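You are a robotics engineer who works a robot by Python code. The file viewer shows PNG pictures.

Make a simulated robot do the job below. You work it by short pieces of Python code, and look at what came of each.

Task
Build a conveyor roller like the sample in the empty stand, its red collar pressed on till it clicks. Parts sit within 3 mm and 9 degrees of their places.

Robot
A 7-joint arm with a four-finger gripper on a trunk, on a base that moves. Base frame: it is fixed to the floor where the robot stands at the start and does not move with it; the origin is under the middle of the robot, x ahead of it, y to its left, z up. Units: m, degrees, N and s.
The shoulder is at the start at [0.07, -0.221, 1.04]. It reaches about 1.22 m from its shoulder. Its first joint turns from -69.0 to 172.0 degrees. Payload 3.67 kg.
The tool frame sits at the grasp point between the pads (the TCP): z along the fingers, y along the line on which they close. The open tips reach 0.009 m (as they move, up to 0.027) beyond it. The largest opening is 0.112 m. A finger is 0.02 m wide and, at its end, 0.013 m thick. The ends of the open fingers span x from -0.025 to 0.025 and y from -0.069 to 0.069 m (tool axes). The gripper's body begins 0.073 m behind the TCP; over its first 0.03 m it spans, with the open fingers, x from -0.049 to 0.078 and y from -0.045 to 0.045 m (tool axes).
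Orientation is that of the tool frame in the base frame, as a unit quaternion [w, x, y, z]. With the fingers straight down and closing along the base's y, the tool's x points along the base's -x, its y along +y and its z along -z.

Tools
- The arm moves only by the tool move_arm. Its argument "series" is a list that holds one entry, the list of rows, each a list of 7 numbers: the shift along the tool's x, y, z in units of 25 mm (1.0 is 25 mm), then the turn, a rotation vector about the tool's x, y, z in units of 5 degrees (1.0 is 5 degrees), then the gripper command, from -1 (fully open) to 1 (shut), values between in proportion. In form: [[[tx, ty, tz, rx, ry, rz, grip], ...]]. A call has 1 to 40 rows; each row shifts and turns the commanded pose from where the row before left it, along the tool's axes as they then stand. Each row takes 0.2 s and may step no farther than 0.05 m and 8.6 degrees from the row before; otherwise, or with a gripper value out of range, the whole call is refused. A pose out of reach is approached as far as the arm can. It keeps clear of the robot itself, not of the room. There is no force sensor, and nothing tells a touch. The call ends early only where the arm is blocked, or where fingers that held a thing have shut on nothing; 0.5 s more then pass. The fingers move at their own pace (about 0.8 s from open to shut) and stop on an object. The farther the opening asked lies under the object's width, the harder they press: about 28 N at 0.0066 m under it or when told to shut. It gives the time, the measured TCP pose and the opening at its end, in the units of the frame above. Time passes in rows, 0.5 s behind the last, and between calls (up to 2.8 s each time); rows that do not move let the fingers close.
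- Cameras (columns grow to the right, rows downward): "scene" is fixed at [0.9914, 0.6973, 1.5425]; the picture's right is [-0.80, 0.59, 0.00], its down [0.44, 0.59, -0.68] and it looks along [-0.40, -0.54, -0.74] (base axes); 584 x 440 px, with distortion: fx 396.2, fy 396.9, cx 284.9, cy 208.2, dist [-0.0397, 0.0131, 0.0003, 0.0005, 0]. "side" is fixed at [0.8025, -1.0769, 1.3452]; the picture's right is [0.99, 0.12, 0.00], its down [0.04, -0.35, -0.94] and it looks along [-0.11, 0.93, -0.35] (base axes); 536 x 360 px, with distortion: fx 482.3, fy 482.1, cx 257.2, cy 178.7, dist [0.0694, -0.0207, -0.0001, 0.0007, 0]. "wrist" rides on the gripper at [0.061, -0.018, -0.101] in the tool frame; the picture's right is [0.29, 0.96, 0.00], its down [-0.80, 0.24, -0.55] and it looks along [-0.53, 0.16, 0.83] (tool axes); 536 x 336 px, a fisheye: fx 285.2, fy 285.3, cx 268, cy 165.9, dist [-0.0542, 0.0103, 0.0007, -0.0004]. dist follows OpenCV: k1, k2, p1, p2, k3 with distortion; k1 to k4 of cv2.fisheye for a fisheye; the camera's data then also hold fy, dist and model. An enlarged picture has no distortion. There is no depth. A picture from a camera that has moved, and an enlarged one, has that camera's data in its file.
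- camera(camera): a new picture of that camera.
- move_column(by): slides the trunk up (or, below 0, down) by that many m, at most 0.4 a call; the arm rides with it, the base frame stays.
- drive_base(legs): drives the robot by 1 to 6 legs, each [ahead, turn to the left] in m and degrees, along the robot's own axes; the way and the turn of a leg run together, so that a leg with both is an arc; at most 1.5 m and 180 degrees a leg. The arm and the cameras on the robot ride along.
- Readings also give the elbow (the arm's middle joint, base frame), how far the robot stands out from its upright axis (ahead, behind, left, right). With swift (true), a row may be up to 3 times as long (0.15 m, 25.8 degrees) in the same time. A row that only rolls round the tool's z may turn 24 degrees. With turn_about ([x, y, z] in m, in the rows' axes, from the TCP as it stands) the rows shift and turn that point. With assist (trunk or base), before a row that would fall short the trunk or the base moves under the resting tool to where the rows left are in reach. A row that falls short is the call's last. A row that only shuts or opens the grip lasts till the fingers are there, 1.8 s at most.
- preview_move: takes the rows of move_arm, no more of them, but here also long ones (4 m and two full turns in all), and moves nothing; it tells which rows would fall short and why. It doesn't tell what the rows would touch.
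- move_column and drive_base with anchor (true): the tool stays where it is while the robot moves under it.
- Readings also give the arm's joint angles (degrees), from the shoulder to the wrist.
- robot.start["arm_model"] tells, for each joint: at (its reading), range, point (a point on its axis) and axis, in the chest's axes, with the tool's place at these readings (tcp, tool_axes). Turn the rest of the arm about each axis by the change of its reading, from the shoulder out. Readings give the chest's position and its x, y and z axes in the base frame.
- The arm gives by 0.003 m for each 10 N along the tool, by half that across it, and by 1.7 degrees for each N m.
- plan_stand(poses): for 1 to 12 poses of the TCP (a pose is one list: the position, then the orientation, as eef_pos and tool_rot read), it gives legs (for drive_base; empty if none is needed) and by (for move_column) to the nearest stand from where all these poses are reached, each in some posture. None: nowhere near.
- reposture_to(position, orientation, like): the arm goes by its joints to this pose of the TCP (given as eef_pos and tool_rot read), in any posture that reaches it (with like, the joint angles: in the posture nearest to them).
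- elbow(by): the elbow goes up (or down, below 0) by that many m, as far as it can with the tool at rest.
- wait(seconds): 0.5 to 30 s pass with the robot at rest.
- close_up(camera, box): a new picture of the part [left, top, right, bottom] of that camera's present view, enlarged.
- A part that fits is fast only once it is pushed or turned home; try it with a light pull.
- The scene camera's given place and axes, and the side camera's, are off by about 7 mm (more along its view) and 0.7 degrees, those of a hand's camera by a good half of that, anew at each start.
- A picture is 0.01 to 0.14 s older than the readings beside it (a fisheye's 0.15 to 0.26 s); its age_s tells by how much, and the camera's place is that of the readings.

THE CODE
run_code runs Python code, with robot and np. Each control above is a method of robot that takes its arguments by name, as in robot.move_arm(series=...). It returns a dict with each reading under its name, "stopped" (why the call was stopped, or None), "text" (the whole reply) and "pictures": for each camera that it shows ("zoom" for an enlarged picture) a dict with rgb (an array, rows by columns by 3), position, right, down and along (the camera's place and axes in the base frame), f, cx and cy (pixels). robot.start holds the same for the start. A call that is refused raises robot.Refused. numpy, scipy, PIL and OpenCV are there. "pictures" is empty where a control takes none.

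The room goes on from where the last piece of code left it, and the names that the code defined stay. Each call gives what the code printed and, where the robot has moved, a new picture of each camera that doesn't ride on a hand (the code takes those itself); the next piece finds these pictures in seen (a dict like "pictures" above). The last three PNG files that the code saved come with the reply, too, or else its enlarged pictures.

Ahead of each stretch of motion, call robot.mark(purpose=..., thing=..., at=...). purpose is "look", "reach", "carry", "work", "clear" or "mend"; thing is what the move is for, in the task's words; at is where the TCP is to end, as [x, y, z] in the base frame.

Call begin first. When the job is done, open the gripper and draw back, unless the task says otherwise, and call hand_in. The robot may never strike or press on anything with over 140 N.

Request:
begin()

```text
The code runs in /workdir/runs/start0.
t: 0.0
eef_pos: [0.3736, 0.3228, 1.0334]
tool_rot: [-0.001, -0.001, 1.0, 0.0]
opening: 0.112
joint angles: [117.1, -5.7, 96.0, 106.3, 116.7, 85.3, -67.6]
elbow: [0.5249, -0.134, 1.2791]
trunk travel left (down, up): [-0.488, 0.352]
robot x, y, heading: [0.0008, -0.0004, 0.1]
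stands out: [0.62, 0.28, 0.401, 0.3]
chest position: [0.0007, -0.0001, 1.0388]
chest axes: [[1.0, 0.0, -0.0002], [0.0, 1.0, 0.0], [0.0002, 0.0, 1.0]]
at 0 s; pictures: scene, side
```

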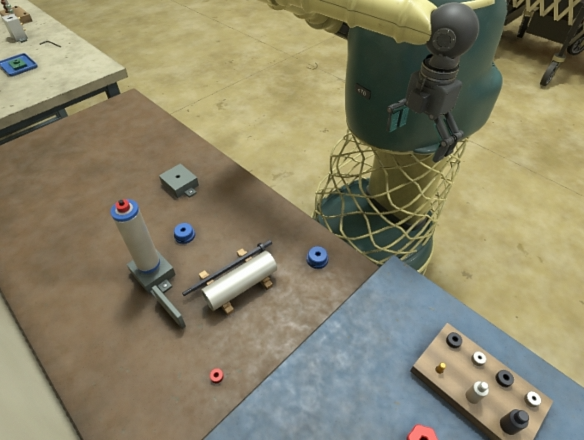

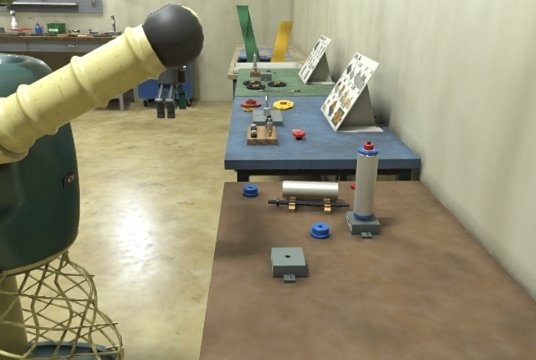

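```python
print(robot.start.keys())
print(robot.start['text'])
print(robot.start['arm_model'])
for k,v in robot.start['pictures'].items():
    print(k,{a:b for a,b in v.items() if a!='rgb'})
r1=robot.close_up(camera='scene',box=[90,180,220,340])
r2=robot.close_up(camera='scene',box=[170,220,340,330])
r3=robot.close_up(camera='side',box=[235,130,395,290])
print(r1['text'])
print({a:b for a,b in r1['pictures']['zoom'].items() if a!='rgb'}, r1['pictures']['zoom']['rgb'].shape)
```

```text
dict_keys(['stopped', 'text', 't', 'eef_pos', 'tool_rot', 'opening', 'joint angles', 'elbow', 'trunk travel left (down, up)', 'robot x, y, heading', 'stands out', 'chest position', 'chest axes', 'pictures', 'arm_model'])
t: 0.0
eef_pos: [0.3736, 0.3228, 1.0334]
tool_rot: [-0.001, -0.001, 1.0, 0.0]
opening: 0.112
joint angles: [117.1, -5.7, 96.0, 106.3, 116.7, 85.3, -67.6]
elbow: [0.5249, -0.134, 1.2791]
trunk travel left (down, up): [-0.488, 0.352]
robot x, y, heading: [0.0008, -0.0004, 0.1]
stands out: [0.62, 0.28, 0.401, 0.3]
chest position: [0.0007, -0.0001, 1.0388]
chest axes: [[1.0, 0.0, -0.0002], [0.0, 1.0, 0.0], [0.0002, 0.0, 1.0]]
{'at': [117.07, -5.73, 96.01, 106.34, 116.71, 85.34, -67.59], 'range': [[-66.0, 170.0], [-23.0, 147.0], [-147.0, 147.0], [2.0, 144.0], [-164.0, 164.0], [-115.0, 115.0], [-172.0, 172.0]], 'point': [[0.0698, -0.1361, 0.0001], [0.0698, -0.2214, 0.0001], [0.208, -0.2059, 0.0708], [0.5255, -0.1333, 0.2374], [0.4969, 0.0219, 0.2413], [0.3729, 0.3227, 0.2147], [0.373, 0.3226, 0.1597]], 'axis': [[0.0, -1.0, 0.0], [0.4552, 0.0, -0.8904], [0.8859, 0.0998, 0.4529], [-0.4434, -0.1042, 0.8902], [-0.3798, 0.9215, -0.0813], [-0.9246, -0.381, -0.0002], [0.0003, -0.0001, -1.0]], 'slides': [False, False, False, False, False, False, False], 'tcp': [0.373, 0.3226, -0.0068],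 'tool_axes': [[-1.0, 0.0001, -0.0003], [0.0001, 1.0, -0.0001], [0.0003, -0.0001, -1.0]]}
scene {'position': array([0.9914, 0.6973, 1.5425]), 'right': array([-0.8045,  0.594 ,  0.    ]), 'down': array([ 0.4378,  0.5929, -0.6759]), 'along': array([-0.4015, -0.5437, -0.737 ]), 'f': 396.2, 'cx': 284.9, 'cy': 208.2, 'fy': 396.9, 'dist': array([-0.0397,  0.0131,  0.0003,  0.0005,  0.    ]), 'model': 'radial', 'age_s': 0.093}
wrist {'position': array([0.3132, 0.3025, 1.1359]), 'right': array([-0.2893,  0.9572,  0.0012]), 'down': array([0.7969, 0.24  , 0.5545]), 'along': array([ 0.5305,  0.1614, -0.8322]), 'f': 285.2, 'cx': 268.0, 'cy': 165.9, 'fy': 285.3, 'dist': array([-0.0542,  0.0103,  0.0007, -0.0004]), 'model': 'fisheye', 'age_s': 0.208}
side {'position': array([ 0.8025, -1.0769,  1.3452]), 'right': array([0.993 , 0.1182, 0.    ]), 'down': array([ 0.0412, -0.3465, -0.9372]), 'along': array([-0.1108,  0.9306, -0.3489]), 'f': 482.3, 'cx': 257.2, 'cy': 178.7, 'fy': 482.1, 'dist': array([ 0.0694, -0.0207, -0.0001,  0.0007,  0.    ]), 'model': 'radial', 'age_s': 0.046}
2.74 times; it has an f, cx and cy of its own
{'position': array([0.9914, 0.6973, 1.5425]), 'right': array([-0.8045,  0.594 ,  0.    ]), 'down': array([ 0.4378,  0.5929, -0.6759]), 'along': array([-0.4015, -0.5437, -0.737 ]), 'f': 1084.9, 'cx': 651.4, 'cy': 77.7, 'age_s': 0.093} (443, 584, 3)
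at 0 s; pictures: 002_zoom.png, 003_zoom.png, 004_zoom.png
```

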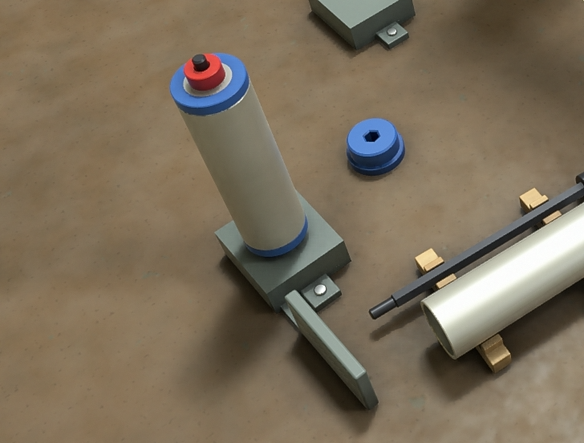

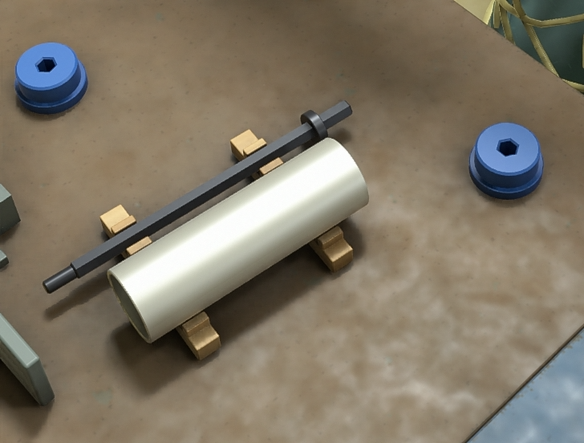

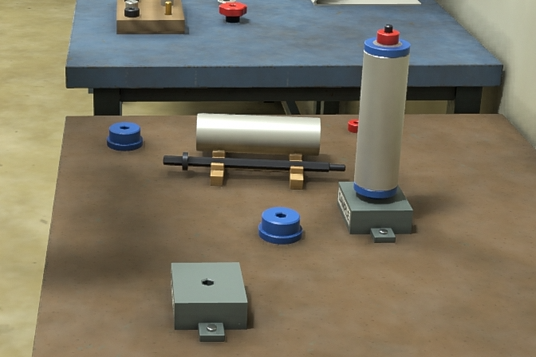

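```python
from PIL import Image
import cv2
Z={}
def zoom(name,cam,box,save=True):
    r=robot.close_up(camera=cam,box=box)
    p=r['pictures']['zoom']; Z[name]=p
    return p
def montage(names,fn,cols=2,sc=1):
    ims=[Z[n]['rgb'] for n in names]
    h=max(i.shape[0] for i in ims); w=max(i.shape[1] for i in ims)
    rows=(len(ims)+cols-1)//cols
    M=np.zeros((rows*h,cols*w,3),np.uint8)
    for k,i in enumerate(ims):
        M[(k//cols)*h:(k//cols)*h+i.shape[0],(k%cols)*w:(k%cols)*w+i.shape[1]]=i
    if sc!=1: M=cv2.resize(M,None,fx=sc,fy=sc,interpolation=cv2.INTER_CUBIC)
    Image.fromarray(M).save(fn)
    print(fn,[(n,Z[n]['rgb'].shape) for n in names])
def bx(u,v,w,h): return [u-w/2,v-h/2,u+w/2,v+h/2]
zoom('sc_stand','scene',bx(180,180,66,50))
zoom('sc_capA','scene',bx(184,233,66,50))
zoom('sc_capB','scene',bx(317,257,66,50))
zoom('sc_col','scene',bx(216,375,66,50))
montage(['sc_stand','sc_capA','sc_capB','sc_col'],'a.png')
zoom('sd_stand','side',bx(289,262,66,44))
zoom('sd_capA','side',bx(320,231,66,44))
zoom('sd_top','side',bx(368,155,66,44))
zoom('sd_bot','side',bx(364,222,66,44))
montage(['sd_stand','sd_capA','sd_top','sd_bot'],'b.png')
zoom('sc_top','scene',bx(124,212,66,50))
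zoom('sc_bot','scene',bx(160,285,100,75))
zoom('sc_sh1','scene',bx(255,252,66,50))
zoom('sc_sh2','scene',bx(205,288,66,50))
montage(['sc_top','sc_bot','sc_sh1','sc_sh2'],'c.png')
```

```text
a.png [('sc_stand', (443, 584, 3)), ('sc_capA', (443, 584, 3)), ('sc_capB', (443, 584, 3)), ('sc_col', (443, 584, 3))]
b.png [('sd_stand', (357, 536, 3)), ('sd_capA', (357, 536, 3)), ('sd_top', (357, 536, 3)), ('sd_bot', (357, 536, 3))]
c.png [('sc_top', (443, 584, 3)), ('sc_bot', (443, 584, 3)), ('sc_sh1', (443, 584, 3)), ('sc_sh2', (443, 584, 3))]
at 0 s; pictures: a.png, b.png, c.png
```

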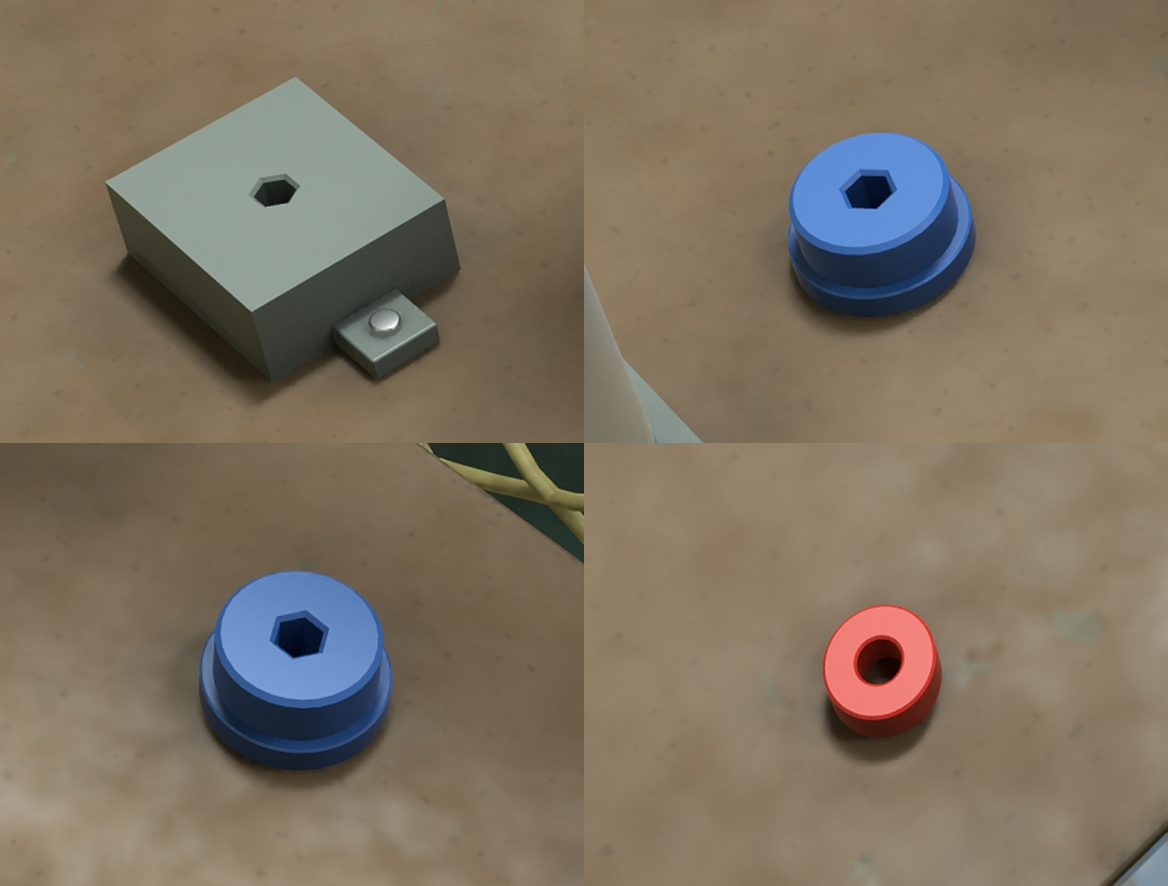

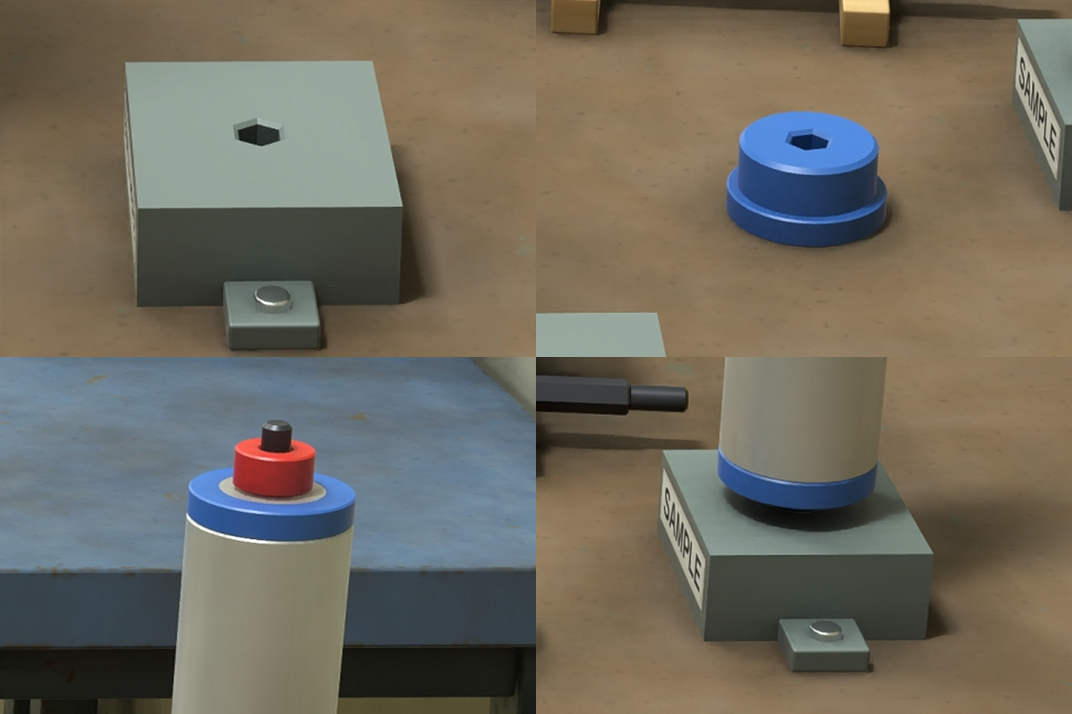

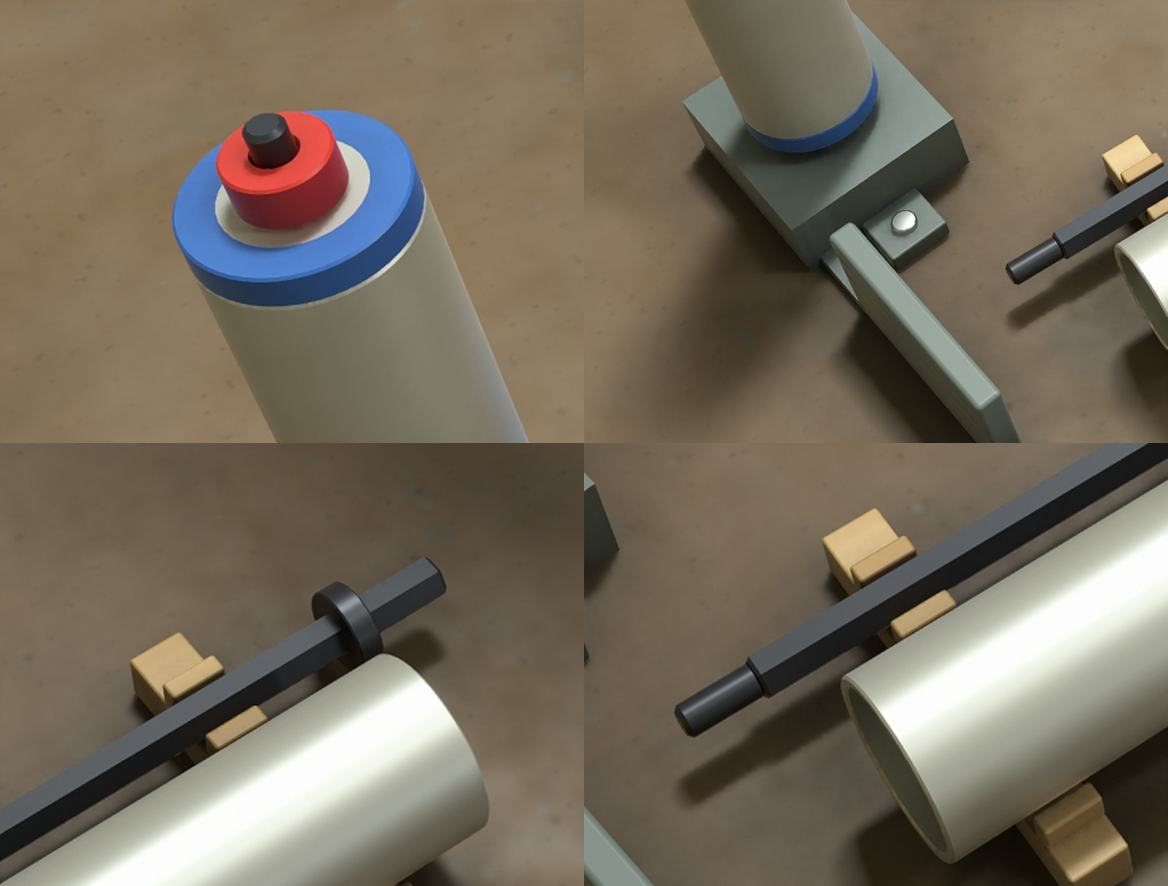

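```python
r=robot.camera(camera='wrist'); W0=r['pictures']['wrist']
Image.fromarray(W0['rgb']).resize((1072,672),Image.BICUBIC).save('a.png')
def ray(p,u,v):
    if 'model' in p:
        K=np.array([[p['f'],0,p['cx']],[0,p['fy'],p['cy']],[0,0,1]])
        pts=np.array([[[u,v]]],float)
        if p['model']=='fisheye': x,y=cv2.fisheye.undistortPoints(pts,K,np.array(p['dist']))[0,0]
        else: x,y=cv2.undistortPoints(pts,K,np.array(p['dist']))[0,0]
    else: x,y=(u-p['cx'])/p['f'],(v-p['cy'])/p['f']
    d=x*np.array(p['right'])+y*np.array(p['down'])+np.array(p['along'])
    return np.array(p['position'],float),d/np.linalg.norm(d)
def tri(*rays):
    A=np.zeros((3,3));b=np.zeros(3)
    for o,d in rays:
        P=np.eye(3)-np.outer(d,d);A+=P;b+=P@o
    x=np.linalg.solve(A,b)
    return x,[round(float(np.linalg.norm(np.cross(x-o,d))),4) for o,d in rays]
def onz(p,u,v,z):
    o,d=ray(p,u,v); return o+d*(z-o[2])/d[2]
np.set_printoptions(precision=4,suppress=True,linewidth=150)
print('hole',tri(ray(Z['sc_stand'],274,190),ray(Z['sd_stand'],259,131)))
for a,b in [((296,77),(138,208)),((106,183),(402,207)),((253,311),(373,61)),((444,199),(125,63))]:
    print(tri(ray(Z['sc_stand'],*a),ray(Z['sd_stand'],*b)))
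print('capA',tri(ray(Z['sc_capA'],868-584,189),ray(Z['sd_capA'],808-536,139)))
print('sample tip',tri(ray(Z['sc_top'],264,126),ray(Z['sd_top'],277,424-357)))
print('capB',tri(ray(Z['sc_capB'],299,634-443),ray(r3['pictures']['zoom'],124,128)))
print('shaft ends',tri(ray(Z['sc_sh1'],436,575-443),ray(r3['pictures']['zoom'],164,160)),tri(ray(Z['sc_sh2'],684-584,722-443),ray(r3['pictures']['zoom'],345,167)))
```

```text
hole (array([ 0.7562, -0.1175,  0.8031]), [0.0016, 0.0016])
(array([ 0.7266, -0.1622,  0.8029]), [0.0015, 0.0015])
(array([ 0.7967, -0.1526,  0.8023]), [0.0014, 0.0014])
(array([ 0.7857, -0.0728,  0.8028]), [0.0021, 0.0021])
(array([ 0.7156, -0.0824,  0.8029]), [0.0017, 0.0017])
capA (array([0.8293, 0.0565, 0.7977]), [0.0021, 0.0021])
sample tip (array([0.9395, 0.1099, 1.0121]), [0.0019, 0.0019])
capB (array([0.613 , 0.3082, 0.7982]), [0.0034, 0.0034])
shaft ends (array([0.6779, 0.2134, 0.7932]), [0.0036, 0.0036]) (array([0.911 , 0.2163, 0.7928]), [0.0029, 0.0029])
at 0 s; pictures: a.png
```

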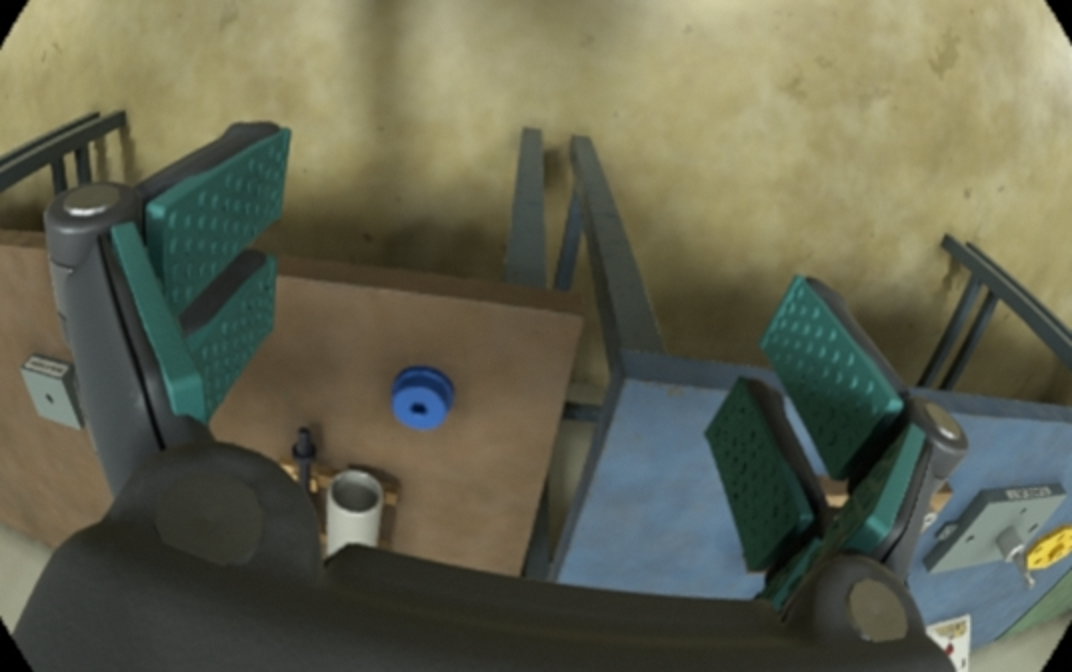

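```python
zoom('sc_grip','scene',bx(430,115,150,113))
zoom('sd_grip','side',bx(170,90,100,67))
zoom('sc_grip2','scene',bx(428,130,90,68))
zoom('sd_grip2','side',bx(167,102,60,40))
montage(['sc_grip','sd_grip','sc_grip2','sd_grip2'],'a.png')
zoom('sd_sh1','side',bx(285,197,66,44))
zoom('sd_sh2','side',bx(333,197,66,44))
zoom('sd_capB','side',bx(250,191,66,44))
zoom('sc_plate','scene',bx(170,305,66,50))
montage(['sd_sh1','sd_sh2','sd_capB','sc_plate'],'b.png')
zoom('w0_a','wrist',bx(195,225,150,100))
zoom('w0_b','wrist',bx(40,195,80,50))
zoom('w0_c','wrist',bx(211,199,60,40))
zoom('sd_far','side',bx(320,90,160,107))
montage(['w0_a','w0_b','w0_c','sd_far'],'c.png')
print({a:b for a,b in Z['w0_a'].items() if a!='rgb'})
```

```text
a.png [('sc_grip', (443, 584, 3)), ('sd_grip', (357, 536, 3)), ('sc_grip2', (443, 584, 3)), ('sd_grip2', (357, 536, 3))]
b.png [('sd_sh1', (357, 536, 3)), ('sd_sh2', (357, 536, 3)), ('sd_capB', (357, 536, 3)), ('sc_plate', (443, 584, 3))]
c.png [('w0_a', (536, 536, 3)), ('w0_b', (536, 536, 3)), ('w0_c', (536, 536, 3)), ('sd_far', (357, 536, 3))]
{'position': array([0.3132, 0.3025, 1.1359]), 'right': array([-0.2893,  0.9572,  0.0012]), 'down': array([0.7969, 0.24  , 0.5545]), 'along': array([ 0.5305,  0.1614, -0.8322]), 'f': 849.4, 'cx': 529.3, 'cy': 59.3, 'age_s': 0.208}
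at 0 s; pictures: a.png, b.png, c.png
```

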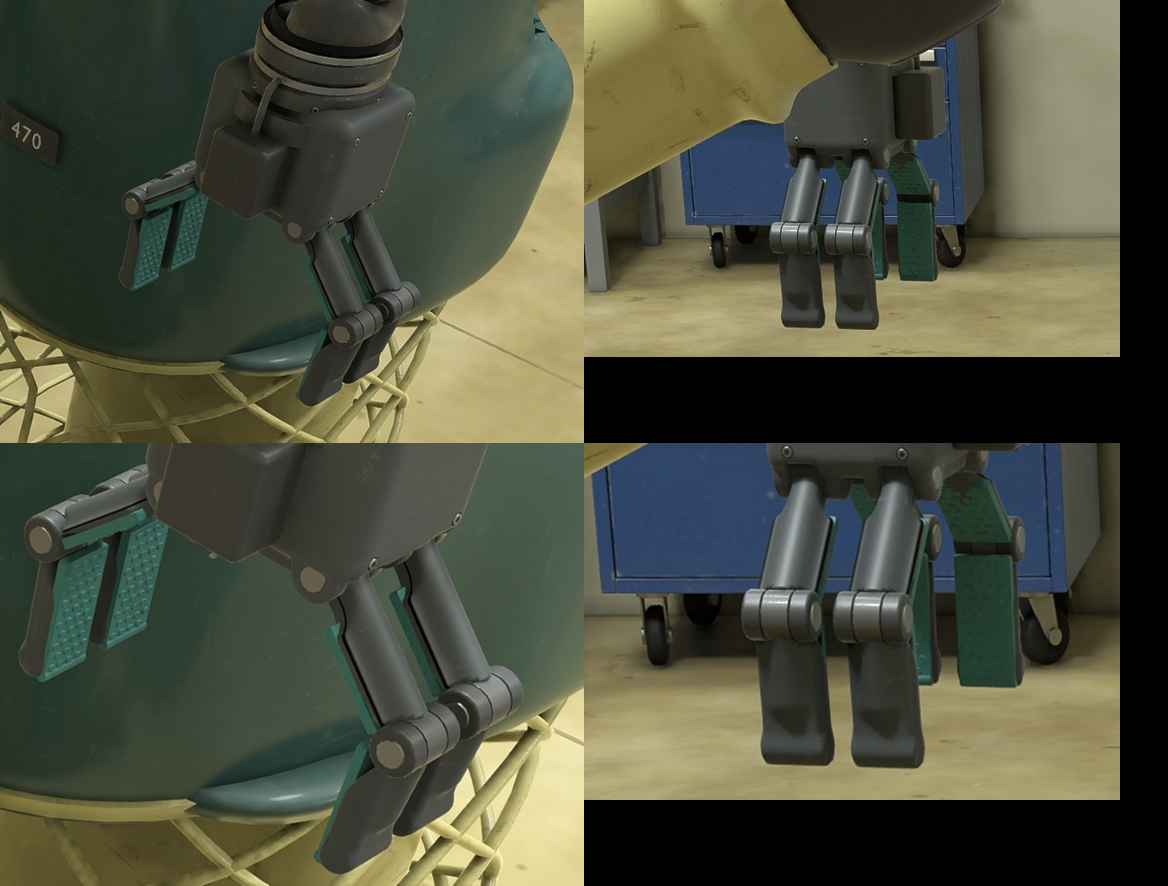

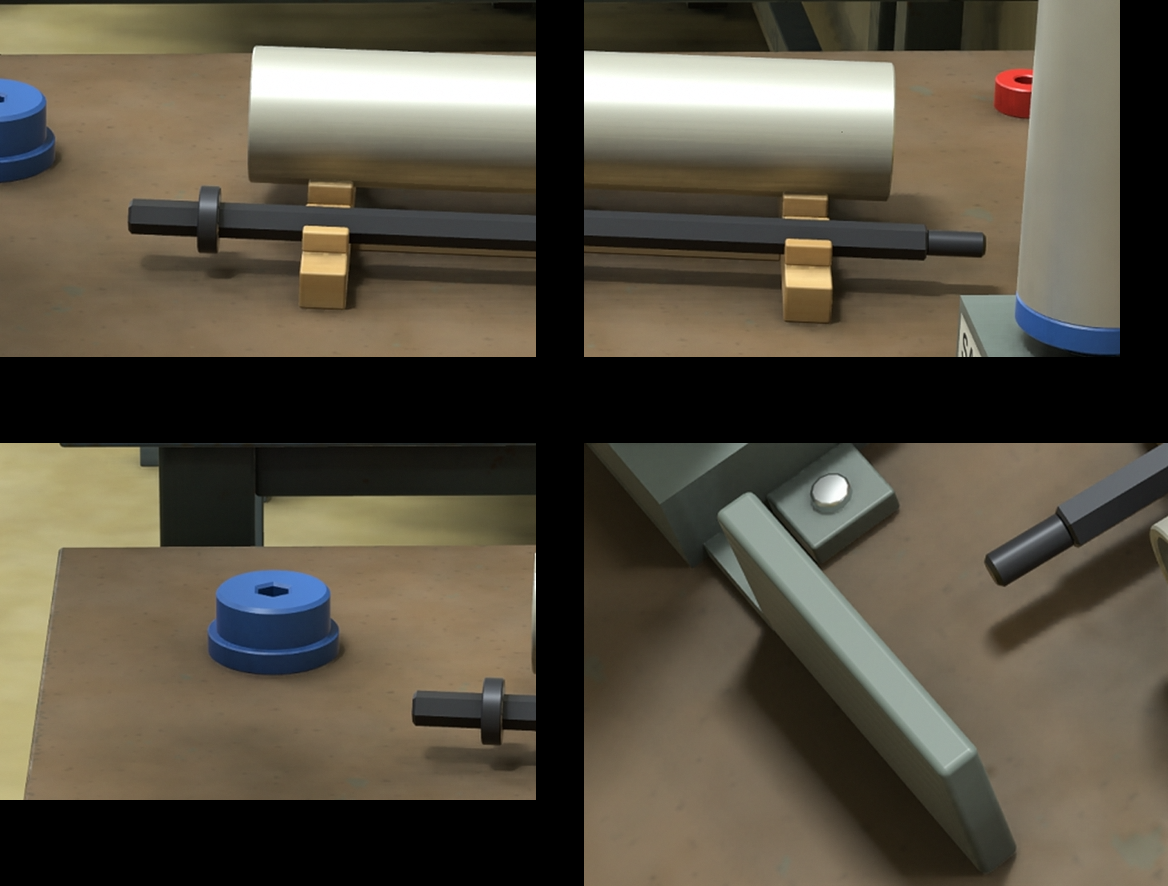

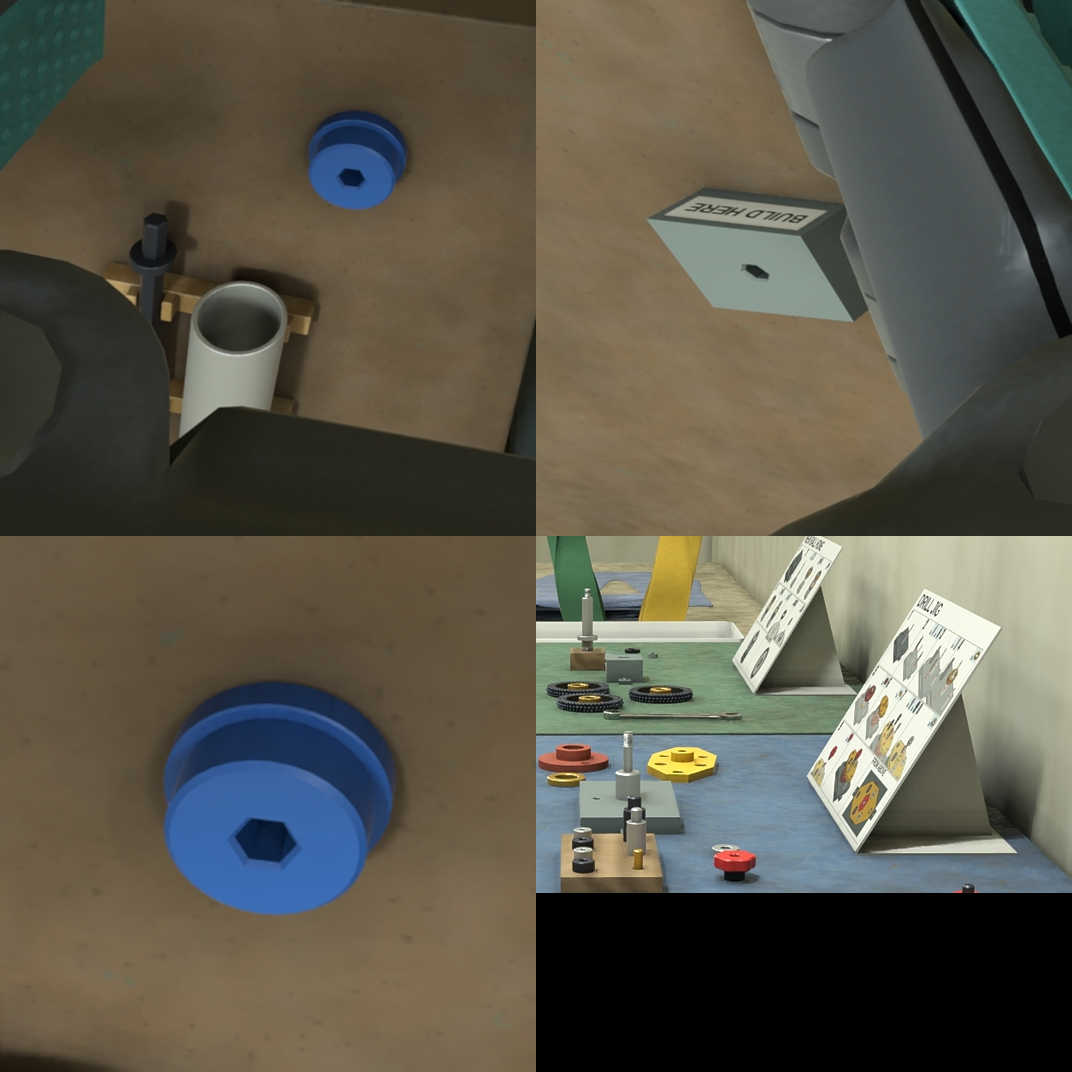

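```python
src = r'''
import numpy as np, cv2
from PIL import Image
from scipy.spatial.transform import Rotation as Rot
from scipy.optimize import least_squares
from scipy.ndimage import map_coordinates, gaussian_filter
def U(v): v=np.array(v,float); return v/np.linalg.norm(v)
def qR(q): return Rot.from_quat([q[1],q[2],q[3],q[0]]).as_matrix()
def Rq(R): q=Rot.from_matrix(R).as_quat(); return [float(q[3]),float(q[0]),float(q[1]),float(q[2])]
def rv(v): return cv2.Rodrigues(np.radians(np.array(v,float)))[0]
def Rz(a): return rv([0,0,a])
def Ry(a): return rv([0,a,0])
def Rx(a): return rv([a,0,0])
def ortho(M):
    u,s,vt=np.linalg.svd(M); return u@vt
def campose(p,P):
    if 'R0' not in p: p['R0']=ortho(np.array([p['right'],p['down'],p['along']]).T)
    c=P['cam_'+p['cam']]; R0=p['R0']
    o=np.array(p['position'])+R0@c[:3]; R=R0@rv(c[3:])
    k=p.get('shot')
    if k is not None and k in P:
        o=o+P[k][:3]; R=rv(P[k][3:])@R
    return o,R
def proj(p,P,X,pose=None):
    o,R=pose if pose is not None else campose(p,P)
    Y=(np.atleast_2d(X)-o)@R
    return np.c_[p['f']*Y[:,0]/Y[:,2]+p['cx'],p['f']*Y[:,1]/Y[:,2]+p['cy']]
def cray(p,P,u,v):
    o,R=campose(p,P); return o,U(R@[(u-p['cx'])/p['f'],(v-p['cy'])/p['f'],1])
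def seg(a,b,n=12,m=0.12):
    t=np.linspace(m,1-m,n)[:,None]; a=np.array(a);b=np.array(b)
    return a+(b-a)*t, np.tile(U(b-a),(n,1)), np.ones(n,bool)
def circ(c,R,r,h,o,mode='all',n=48,lim=0.1):
    t=np.arange(n)*2*np.pi/n
    rad=np.outer(np.cos(t),R[:,0])+np.outer(np.sin(t),R[:,1]); tan=np.outer(-np.sin(t),R[:,0])+np.outer(np.cos(t),R[:,1])
    X=c+R[:,2]*h+r*rad
    v=o-X; v=v-np.outer(v@R[:,2],R[:,2]); v/=np.linalg.norm(v,axis=1)[:,None]
    d=(v*rad).sum(1)
    vis={'all':np.ones(n,bool),'near':d>lim,'far':d<-lim}[mode]
    return X,tan,vis
def sil(c,R,r,h0,h1,o,n=12,sides=(1,-1),m=0.1):
    a=R[:,2]; v=o-c; v=v-a*(v@a); D=np.linalg.norm(v); v=v/D; w=np.cross(a,v); cs=r/D; sn=np.sqrt(max(1-cs*cs,0))
    return [seg(c+r*(cs*v+s*sn*w)+a*h0,c+r*(cs*v+s*sn*w)+a*h1,n,m) for s in sides]
def hexpts(c,R,af,h):
    t=np.radians(30+60*np.arange(6)); r=af/np.sqrt(3)   # flats face R[:,0]
    return c+R[:,2]*h+r*(np.outer(np.cos(t),R[:,0])+np.outer(np.sin(t),R[:,1]))
def hexagon(c,R,af,h,n=5):
    H=hexpts(c,R,af,h); return [seg(H[i],H[(i+1)%6],n,0.22) for i in range(6)]
def cat(cs): return tuple(np.concatenate([c[i] for c in cs]) for i in range(3))
def assoc(p,P,model,rng,thr=2.5):
    pose=campose(p,P); X,T,vis=cat(model(P,pose[0]))
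    uv=proj(p,P,X,pose); t=proj(p,P,X+1e-4*T,pose)-uv; t/=np.linalg.norm(t,axis=1)[:,None]+1e-12; n=np.c_[-t[:,1],t[:,0]]
    if 'sm' not in p: p['sm']=gaussian_filter(p['rgb'].astype(np.float32),(0.6,0.6,0))
    im=p['sm']; H,W=im.shape[:2]
    vis=vis&(uv[:,0]>4)&(uv[:,0]<W-5)&(uv[:,1]>4)&(uv[:,1]<H-5)
    if 'mask' in p:
        vis=vis&p['mask'][np.clip(uv[:,1].astype(int),0,H-1),np.clip(uv[:,0].astype(int),0,W-1)]
    s=np.arange(-rng-0.75,rng+0.76,0.25)
    pr=0
    for k in (-1.5,0,1.5):
        q=uv[:,None,:]+s[None,:,None]*n[:,None,:]+k*t[:,None,:]
        pr=pr+np.stack([map_coordinates(im[...,c],[q[...,1],q[...,0]],order=1,mode='nearest') for c in range(3)],-1)/3
    g=np.linalg.norm(pr[:,4:]-pr[:,:-4],axis=2); ss=s[2:-2]
    pk=(g[:,1:-1]>=g[:,:-2])&(g[:,1:-1]>=g[:,2:])
    sc=np.where(pk,g[:,1:-1]*np.exp(-0.5*(ss[1:-1]/(0.8*rng))**2),0)
    j=sc.argmax(1)+1; i=np.arange(len(j))
    ok=vis&(sc.max(1)>0)&(g[i,j]>thr)
    a,b,c=g[i,j-1],g[i,j],g[i,j+1]
    off=ss[j]+0.25*np.clip(0.5*(a-c)/(a-2*b+c-1e-9),-1,1)
    return np.where(ok)[0],(uv+off[:,None]*n)[ok],n[ok]
def fit(P,free,obs,rngs=(6,3,2),pts=(),extra=None,sig=1.0,verbose=True):
    # free: {name:(prior mean or None, sigma)}; obs: [(pic,model)]; pts: [(pic,fn,(u,v))]
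    names=list(free); sz=[np.size(P[k]) for k in names]
    mu=np.concatenate([np.ravel(P[k] if free[k][0] is None else np.broadcast_to(free[k][0],np.shape(P[k]))) for k in names]).astype(float)
    sg=np.concatenate([np.broadcast_to(free[k][1],(n,)) for k,n in zip(names,sz)]).astype(float)
    def unpack(y):
        x=mu+sg*y; Q=dict(P); i=0
        for k,n in zip(names,sz):
            Q[k]=x[i:i+n].copy() if np.ndim(P[k]) else float(x[i]); i+=n
        return Q
    y=(np.concatenate([np.ravel(P[k]) for k in names])-mu)/sg
    for rng in rngs:
        Q=unpack(y); A=[assoc(p,Q,m,rng) for p,m in obs]
        def res(y,parts=False):
            Q=unpack(y); out=[]
            for (p,m),(ix,e,n) in zip(obs,A):
                pose=campose(p,Q); X=np.concatenate([c[0] for c in m(Q,pose[0])])[ix]
                out.append(((proj(p,Q,X,pose)-e)*n).sum(1) if len(ix) else np.zeros(0))
            o2=[(proj(p,Q,fn(Q))[0]-uv) for p,fn,uv in pts]
            if parts: return out,o2
            out=[np.sign(r)*0.5*np.sqrt(np.log1p((r/0.5)**2))/sig for r in out]
            return np.concatenate(out+o2+[y]+([np.ravel(extra(Q))] if extra else []))
        def jac(y):
            r0=res(y); J=np.zeros((len(r0),len(y)))
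            for i in range(len(y)):
                z=y.copy(); z[i]+=1e-5; J[:,i]=(res(z)-r0)/1e-5
            return J
        s=least_squares(res,y,jac=jac,method='trf',x_scale='jac',max_nfev=12,ftol=1e-4); y=s.x
    Q=unpack(y); P.update(Q)
    sd=np.sqrt(np.diag(np.linalg.inv(s.jac.T@s.jac)))*sg
    if verbose:
        o1,o2=res(y,True)
        print('edges',[(p.get('name'),len(r),round(float(np.median(abs(r))),2) if len(r) else None) for (p,m),r in zip(obs,o1)])
        if o2: print('pts',np.round(np.linalg.norm(o2,axis=1),1))
        i=0
        for k,n in zip(names,sz):
            print(k,np.round(P[k],4),'+-',np.round(sd[i:i+n],4)); i+=n
    return P
def overlay(obs,P,fn,cols=2,sc=1.5):
    pics=[]
    for p,m in obs:
        if not any(p is q for q in pics): pics.append(p)
    ims=[]
    for p in pics:
        im=cv2.resize(np.ascontiguousarray(p['rgb']),None,fx=sc,fy=sc,interpolation=cv2.INTER_CUBIC)
        for q,m in obs:
            if q is p and m is not None:
                X,T,vis=cat(m(P,campose(p,P)[0]))
                for u,v in proj(p,P,X[vis]):
                    if abs(u)<5000 and abs(v)<5000: cv2.circle(im,(int(round(((u+.5)*sc-.5)*8)),int(round(((v+.5)*sc-.5)*8))),7,(255,255,0),-1,cv2.LINE_AA,3)
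        ims.append(im)
    h=max(i.shape[0] for i in ims); w=max(i.shape[1] for i in ims); cols=min(cols,len(ims)); rows=(len(ims)+cols-1)//cols
    M=np.zeros((rows*h,cols*w,3),np.uint8)
    for k,i in enumerate(ims): M[(k//cols)*h:(k//cols)*h+i.shape[0],(k%cols)*w:(k%cols)*w+i.shape[1]]=i
    Image.fromarray(M).save(fn)
'''
open('lib.py','w').write(src); exec(src)
for k,p in Z.items():
    p['name']=k; p['cam']={'sc':'scene','sd':'side','w0':'wrist'}[k[:2]]
    if p['cam']=='wrist': p['shot']='shot0'
P={'cam_scene':np.zeros(6),'cam_side':np.zeros(6),'cam_wrist':np.zeros(6),'shot0':np.zeros(6),'zt':0.773,
   'stand':np.array([0.756,-0.1175,7.8]),'stand_d':np.array([0.07,0.08,0.03]),'sstand':np.array([0.94,0.11,0.]),
   'capA':np.array([0.829,0.0565,0.]),'capB':np.array([0.613,0.308,0.]),'cap_h':0.024,'tipz':0.209,
   'e1':np.array([0.678,0.213]),'e2':np.array([0.911,0.216]),'shz':0.02}
def corner(k,sx,sy,top): 
    return lambda P: np.array([P[k][0],P[k][1],P['zt']])+Rz(P[k][2])@(P['stand_d']*[sx/2,sy/2,top])
pts=[]
for pic,k,L in [('sc_stand','stand',[(-1,-1,1,296,77),(1,-1,1,106,183),(1,1,1,253,311),(-1,1,1,444,199),(1,1,0,272,381),(-1,1,0,460,268)]),
  ('sd_stand','stand',[(-1,-1,1,138,208),(1,-1,1,402,207),(1,1,1,373,61),(-1,1,1,125,63),(-1,-1,0,137,306),(1,-1,0,399,303)]),
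  ('w0_b','stand',[(-1,-1,1,112,219),(1,-1,1,177,307),(1,1,1,318,321),(-1,1,1,265,235),(-1,-1,0,169,188)]),
  ('sc_bot','sstand',[(1,-1,1,99,102),(1,1,1,208,229),(-1,1,1,369,119),(-1,1,0,385,161)]),
  ('sd_bot','sstand',[(-1,-1,1,172,198),(1,-1,1,396,196),(-1,1,1,127,93),(-1,-1,0,168,283),(1,-1,0,390,281)])]:
    for sx,sy,t,u,v in L: pts.append((Z[pic],corner(k,sx,sy,t),(u,v)))
ct=lambda k:(lambda P:np.array([P[k][0],P[k][1],P['zt']+P['cap_h']]))
pts+=[(Z['sc_capA'],ct('capA'),(284,189)),(Z['sd_capA'],ct('capA'),(272,139)),(Z['sc_capB'],ct('capB'),(299,191)),(Z['sd_capB'],ct('capB'),(272,147)),(Z['w0_c'],ct('capB'),(265,306))]
tp=lambda P:np.array([P['sstand'][0],P['sstand'][1],P['zt']+P['stand_d'][2]+P['tipz']])
pts+=[(Z['sc_top'],tp,(264,125)),(Z['sd_top'],tp,(277,67))]
en=lambda k:(lambda P:np.r_[P[k],P['zt']+P['shz']])
pts+=[(Z['sc_sh1'],en('e1'),(434,132)),(Z['sd_sh1'],en('e1'),(130,216)),(Z['w0_a'],en('e1'),(155,219)),(Z['sc_sh2'],en('e2'),(100,280)),(Z['sd_sh2'],en('e2'),(401,244))]
CS=[.004,.004,.007,.4,.4,.4]; WS=[.0025,.0025,.003,.25,.25,.25]; SS=[.0004]*3+[.1]*3
free={'cam_scene':(0,CS),'cam_side':(0,CS),'cam_wrist':(0,WS),'zt':(None,.1),'stand':(None,[.1,.1,20]),'sstand':(None,[.1,.1,20]),'stand_d':(None,.02),'capA':(None,[.1,.1,20]),'capB':(None,[.1,.1,20]),'cap_h':(None,.02),'tipz':(None,.1),'e1':(None,.1),'e2':(None,.1),'shz':(None,.1)}
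fit(P,free,[],rngs=(1,),pts=pts);
```

```text
edges []
pts [0.7 0.4 1.3 0.3 0.3 0.2 0.4 1.  1.  0.3 0.5 0.4 0.8 1.2 0.3 0.9 0.8 0.9 0.6 0.8 0.4 1.8 1.  0.1 0.7 1.4 0.6 0.7 0.4 0.4 0.3 0.4 0.4 0.5 0.4 1.  0.8
 1.2]
cam_scene [-0.0051 -0.0019  0.005   0.1963 -0.0918  0.3318] +- [0.0028 0.0027 0.0038 0.0868 0.1221 0.1083]
cam_side [ 0.0018 -0.0024 -0.0006  0.1029 -0.1863 -0.0374] +- [0.0032 0.0028 0.0058 0.0868 0.1246 0.0712]
cam_wrist [ 0.002  -0.0015  0.0002  0.4045  0.0889 -0.0706] +- [0.0022 0.0022 0.0024 0.1911 0.1785 0.1124]
zt 0.78 +- [0.0029]
stand [ 0.7563 -0.1222  7.8239] +- [0.0023 0.0028 0.1668]
sstand [0.9384 0.1061 7.6127] +- [0.0027 0.0024 0.2151]
stand_d [0.0704 0.0801 0.0298] +- [0.0003 0.0004 0.0002]
capA [0.8291 0.0513 0.    ] +- [ 0.0025  0.0025 20.    ]
capB [ 0.6146  0.3018 -0.    ] +- [ 0.0023  0.0024 20.    ]
cap_h 0.0249 +- [0.0003]
tipz 0.2083 +- [0.0009]
e1 [0.6785 0.2065] +- [0.0023 0.0023]
e2 [0.9104 0.2101] +- [0.0027 0.0024]
shz 0.0195 +- [0.0003]
at 0 s; pictures: none, as the robot has not moved
```

```python
src2=r'''
def m_box(k):
    def f(P,o):
        R=Rz(P[k][2]); c=np.array([P[k][0],P[k][1],P['zt']]); d=P['stand_d']
        C=[c+R@(d*[sx/2,sy/2,1]) for sx,sy in [(-1,-1),(1,-1),(1,1),(-1,1)]]
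        return [seg(C[i],C[(i+1)%4]) for i in range(4)]
    return f
def holec(P): return np.array([P['stand'][0],P['stand'][1],P['zt']+P['stand_d'][2]])
def m_hole(P,o):
    R=Rz(P['stand'][2]+P['hole'][3]); c=holec(P)
    return hexagon(c,R,P['hole'][0],0)+hexagon(c,R,P['hole'][1],-P['hole'][2])
# cap frame: origin at flange face, z toward spigot. cap_d: rf,hf,rs,H,ch,af_out,af_in,chd
def cap_curves(c,R,P,o,hexa=True):
    rf,hf,rs,H,ch,a1,a2,cd=P['cap_d']; up=(o-c)@R[:,2]>H/2; e=0.0004
    L=sil(c,R,rf,e,hf-e,o,4,m=0.2)+sil(c,R,rs,hf+0.004,H-ch,o,5,m=0.15)
    if up:
        L+=[circ(c,R,rs-ch,H,o),circ(c,R,rs,H-ch,o,'near'),circ(c,R,rf,e,o,'near')]
        if hexa: L+=hexagon(c,R,a1,H)+hexagon(c,R,a2,H-cd)
    else:
        L+=[circ(c,R,rf-e/2,e/2,o,'far'),circ(c,R,rs,H-ch,o,'near'),circ(c,R,rf,hf,o,'near')]
        if hexa: L+=hexagon(c,R,a1,0)+hexagon(c,R,a2,cd)
    return L
def m_cap(k): return lambda P,o: cap_curves(np.array([P[k][0],P[k][1],P['zt']]),Rz(P[k][2]),P,o)
def col_curves(c,R,P,o):
    ro,h,ri=P['col_d']; e=0.0003
    return sil(c,R,ro,0.001,h-0.001,o,5)+[circ(c,R,ro-e,h-e,o,'far'),circ(c,R,ro-e,e,o,'near'),circ(c,R,ri,h,o,n=24),circ(c,R,ro-P['col_ch'],h,o,'near')]
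def m_col(P,o): return col_curves(np.r_[P['col'],P['zt']],np.eye(3),P,o)
def lying(e1,e2,z,roll=0):
    a=U(np.r_[e2-e1,0]); x=np.array([0,0,1.]); return np.r_[e1,z],np.c_[x,np.cross(a,x),a]@Rz(roll)
# shaft frame: origin at stub end, z toward the pin. sh_d: af, stub, flange t, flange r, hex end, L, pin r
def shaft_curves(c,R,P,o,span=None,inner=True):
    af,st,ft,fr,he,L,pr=P['sh_d']; out=[]
    H=hexpts(c,R,af,0); a=R[:,2]
    fn=[U(H[i]+H[(i+1)%6]-2*c) for i in range(6)]; fv=[(o-H[i])@fn[i]>0 for i in range(6)]
    for i in range(6):
        v=(fv[i] or fv[i-1]) if inner else (fv[i]!=fv[i-1])
        for h0,h1,n in [(0.002,st-0.003,5),(st+ft+0.005,he-0.002,24)]:
            X,T,vi=seg(H[i]+a*h0,H[i]+a*h1,n,0.0); out.append((X,T,vi&v))
    out+=sil(c,R,pr,he+0.002,L-0.001,o,5)+sil(c,R,fr,st,st+ft,o,3,m=0.3)
    for h,s in [(st+.0002,-1),(st+ft-.0002,1)]:
        out.append(circ(c,R,fr-.0002,h,o,'near',n=24))
    out.append(circ(c,R,pr-0.001,L,o,'all' if (o-c)@a>L else 'near',n=12))
    for i,s in enumerate(hexagon(c,R,af-0.002,0,3)): out.append((s[0],s[1],s[2]&(fv[i] or (o-c)@a<0)))
    for i,s in enumerate(hexagon(c,R,af,he-0.001,3)): out.append((s[0],s[1],s[2]&fv[i]))
    if span is not None:
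        out=[(X,T,v&np.any([((X-c)@a>s0)&((X-c)@a<s1) for s0,s1 in span],0)) for X,T,v in out]
    return out
def m_shaft0(span=None):
    def f(P,o):
        s=P['shaft']; c,R=lying(s[:2],s[:2]+Rz(s[3])[:2,0],P['zt']+s[2],s[4]); return shaft_curves(c,R,P,o,span)
    return f
def tube_curves(c,R,P,o):
    ro,ri,L=P['tube_d']; s=(o-c)@R[:,2]; out=sil(c,R,ro,0,L,o,24,m=0.04)
    for h,see in [(0,s<0),(L,s>L)]:
        out.append(circ(c,R,ro-.0002,h,o,'far' if see else 'near'))
        X,T,v=circ(c,R,ri,h,o,'near'); out.append((X,T,v&see&(abs(s-h)>0.08)))
    return out
def m_tube0(P,o):
    s=P['tube']; c,R=lying(s[:2],s[:2]+Rz(s[3])[:2,0],P['zt']+s[2]); return tube_curves(c,R,P,o)
def m_sample(part):
    def f(P,o):
        c=np.array([P['sstand'][0],P['sstand'][1],P['zt']+P['stand_d'][2]]); R=np.eye(3); z0,z1,z2,z3=P['samp']; rf,hf=P['cap_d'][:2]; ro=P['tube_d'][0]
        out=sil(c,R,ro,z0+hf,z1-hf,o,40,m=0.02)
        if part=='bot': out+=sil(c,R,rf,z0,z0+hf,o,3,m=.25)+[circ(c,R,rf,z0+.0004,o,'near'),circ(c,R,ro,z0+hf,o,'near')]
        else:
            out+=sil(c,R,rf,z1-hf,z1,o,3,m=.25)+[circ(c,R,rf,z1-hf,o,'near'),circ(c,R,rf-.0002,z1-.0002,o,'far')]
            out+=col_curves(c+[0,0,z2],R,P,o)+sil(c,R,P['sh_d'][6],z3-0.007,z3-0.001,o,4)+[circ(c,R,P['sh_d'][6]-0.001,z3,o,n=12)]
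        return out
    return f
'''
open('lib2.py','w').write(src2); exec(src2)
def zoom(name,cam,box,shot=None):
    r=robot.close_up(camera=cam,box=[float(b) for b in box]); p=r['pictures']['zoom']; p['name']=name; p['cam']=cam
    if shot: p['shot']=shot
    Z[name]=p; return p
zoom('sc_tube','scene',bx(235,280,110,83))
def conz(p,u,v,z):
    o,d=cray(p,P,u,v); return o+d*(z-o[2])/d[2]
zt=P['zt']
for k,pic,uv in [('capA','sc_capA',(313,190)),('capA','sc_capA',(269,168)),('capB','sc_capB',(329,184)),('capB','sc_capB',(270,198))]:
    d=conz(Z[pic],*uv,zt+0.025)[:2]-P[k][:2]; a=np.degrees(np.arctan2(d[1],d[0])); print(k,np.linalg.norm(d),(a-30+30)%60-30); P[k][2]=a%60-30
d=conz(Z['sc_stand'],299,186,zt+0.03)[:2]-P['stand'][:2]; print(np.linalg.norm(d),np.degrees(np.arctan2(d[1],d[0]))%60-30)
print('col',conz(Z['sc_col'],295,218,zt+0.012),conz(Z['sc_col'],241,222,zt+0.012))
print('tube end',tri(cray(Z['sc_sh2'],P,313,325),cray(Z['sd_sh2'],P,308,131)), tri(cray(Z['w0_a'],P,240,317),cray(Z['sd_sh1'],P,252,114)))
```

```text
capA 0.007994330390330194 -10.93022780927609
capA 0.009218574749406214 0.49551925306269595
capB 0.008066791298876094 8.594156141977322
capB 0.008048116868420802 9.843935557684318
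0.007472672744061917 7.802971179469068
col [0.9377 0.3955 0.792 ] [0.9474 0.3893 0.792 ]
tube end (array([0.8786, 0.2635, 0.8194]), [0.0006, 0.0006]) (array([0.7181, 0.2612, 0.8197]), [0.0005, 0.0005])
at 0 s; pictures: 030_zoom.png
```

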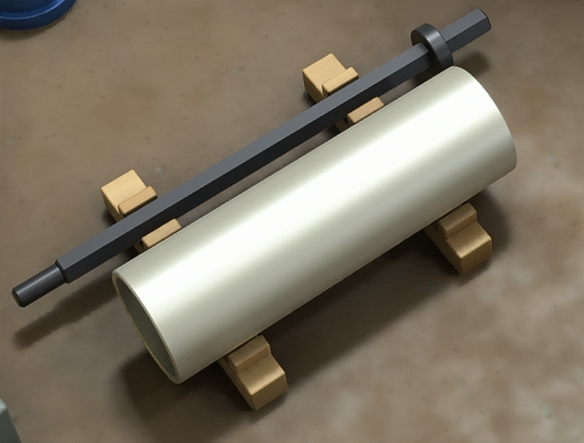

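```python
P['capA'][2]=-10
P.update({'hole':np.array([0.0135,0.0115,0.001,0.]),'cap_d':np.array([0.025,0.008,0.022,0.025,0.0015,0.014,0.0115,0.0012]),
 'col':np.array([0.9377,0.3955]),'col_d':np.array([0.012,0.012,0.005]),'col_ch':0.0008,'shaft':np.array([0.678,0.2065,0.0195,0.9,0.]),
 'sh_d':np.array([0.011,0.024,0.006,0.011,0.212,0.232,0.0045]),'tube':np.array([0.718,0.2612,0.0395,0.9]),'tube_d':np.array([0.025,0.0225,0.16]),'samp':np.array([0.006,0.186,0.188,0.208])})
obs0=[(Z['sc_stand'],m_box('stand')),(Z['sd_stand'],m_box('stand')),(Z['w0_b'],m_box('stand')),(Z['sc_stand'],m_hole),(Z['sd_stand'],m_hole),
 (Z['sc_capA'],m_cap('capA')),(Z['sd_capA'],m_cap('capA')),(Z['sc_capB'],m_cap('capB')),(Z['sd_capB'],m_cap('capB')),(Z['w0_c'],m_cap('capB')),(Z['sc_col'],m_col),
 (Z['sc_sh1'],m_shaft0()),(Z['sc_sh2'],m_shaft0()),(Z['sd_sh1'],m_shaft0()),(Z['sd_sh2'],m_shaft0()),
 (Z['sc_sh1'],m_tube0),(Z['sc_sh2'],m_tube0),(Z['sd_sh1'],m_tube0),(Z['sd_sh2'],m_tube0),
 (Z['sc_top'],m_sample('top')),(Z['sd_top'],m_sample('top')),(Z['sc_bot'],m_sample('bot')),(Z['sd_bot'],m_sample('bot'))]
import time; t0=time.time()
fo={'hole':(None,[.001,.001,.0005,3]),'cap_d':(None,.001),'capA':(None,[.002,.002,5]),'capB':(None,[.002,.002,5]),'col':(None,.003),'col_d':(None,.001),'col_ch':(None,.0003),'shaft':(None,[.002,.002,.002,1,3]),'sh_d':(None,.001),'tube':(None,[.002,.002,.002,1]),'tube_d':(None,.002),'samp':(None,.003)}
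fit(P,fo,obs0,rngs=(6,3))
print(time.time()-t0)
overlay(obs0[:2]+obs0[3:8]+obs0[10:11],P,'a.png',3,1); overlay(obs0[11:19],P,'b.png',2,1.3); overlay(obs0[19:],P,'c.png',2,1.3)
```

```text
edges [('sc_stand', 48, 0.48), ('sd_stand', 48, 0.26), ('w0_b', 48, 0.62), ('sc_stand', 60, 0.79), ('sd_stand', 60, 0.55), ('sc_capA', 170, 0.25), ('sd_capA', 169, 0.68), ('sc_capB', 168, 0.19), ('sd_capB', 172, 0.36), ('w0_c', 165, 0.52), ('sc_col', 101, 0.36), ('sc_sh1', 112, 0.21), ('sc_sh2', 90, 0.2), ('sd_sh1', 116, 0.47), ('sd_sh2', 88, 0.45), ('sc_sh1', 43, 0.18), ('sc_sh2', 67, 0.14), ('sd_sh1', 52, 0.49), ('sd_sh2', 55, 0.39), ('sc_top', 194, 0.93), ('sd_top', 187, 0.48), ('sc_bot', 75, 0.84), ('sd_bot', 65, 0.33)]
hole [0.0131 0.0111 0.0008 0.1055] +- [0.0002 0.0001 0.0001 1.947 ]
cap_d [0.0252 0.0084 0.0219 0.0252 0.0015 0.014  0.0116 0.0013] +- [0.     0.0001 0.     0.     0.     0.0001 0.0001 0.0001]
capA [ 0.8293  0.0513 -9.4787] +- [0.     0.     1.5858]
capB [0.6148 0.3019 7.8946] +- [0.     0.     1.1341]
col [0.9378 0.3958] +- [0.     0.0001]
col_d [0.0119 0.0132 0.0049] +- [0.     0.0001 0.0001]
col_ch 0.0005 +- [0.0001]
shaft [ 0.6782  0.2066  0.0195  0.7634 -0.9764] +- [0.0001 0.0001 0.     0.0249 0.3981]
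sh_d [0.0112 0.0249 0.0068 0.0117 0.2126 0.2326 0.0045] +- [0.0001 0.0002 0.0001 0.0002 0.0001 0.0001 0.0001]
tube [0.718  0.2616 0.0391 0.7875] +- [0.0001 0.0001 0.0001 0.046 ]
tube_d [0.0252 0.0252 0.1601] +- [0.     0.0003 0.0001]
samp [0.0084 0.1875 0.1874 0.2088] +- [0.0001 0.0001 0.0001 0.0001]
12.575520515441895
at 0 s; pictures: a.png, b.png, c.png
```

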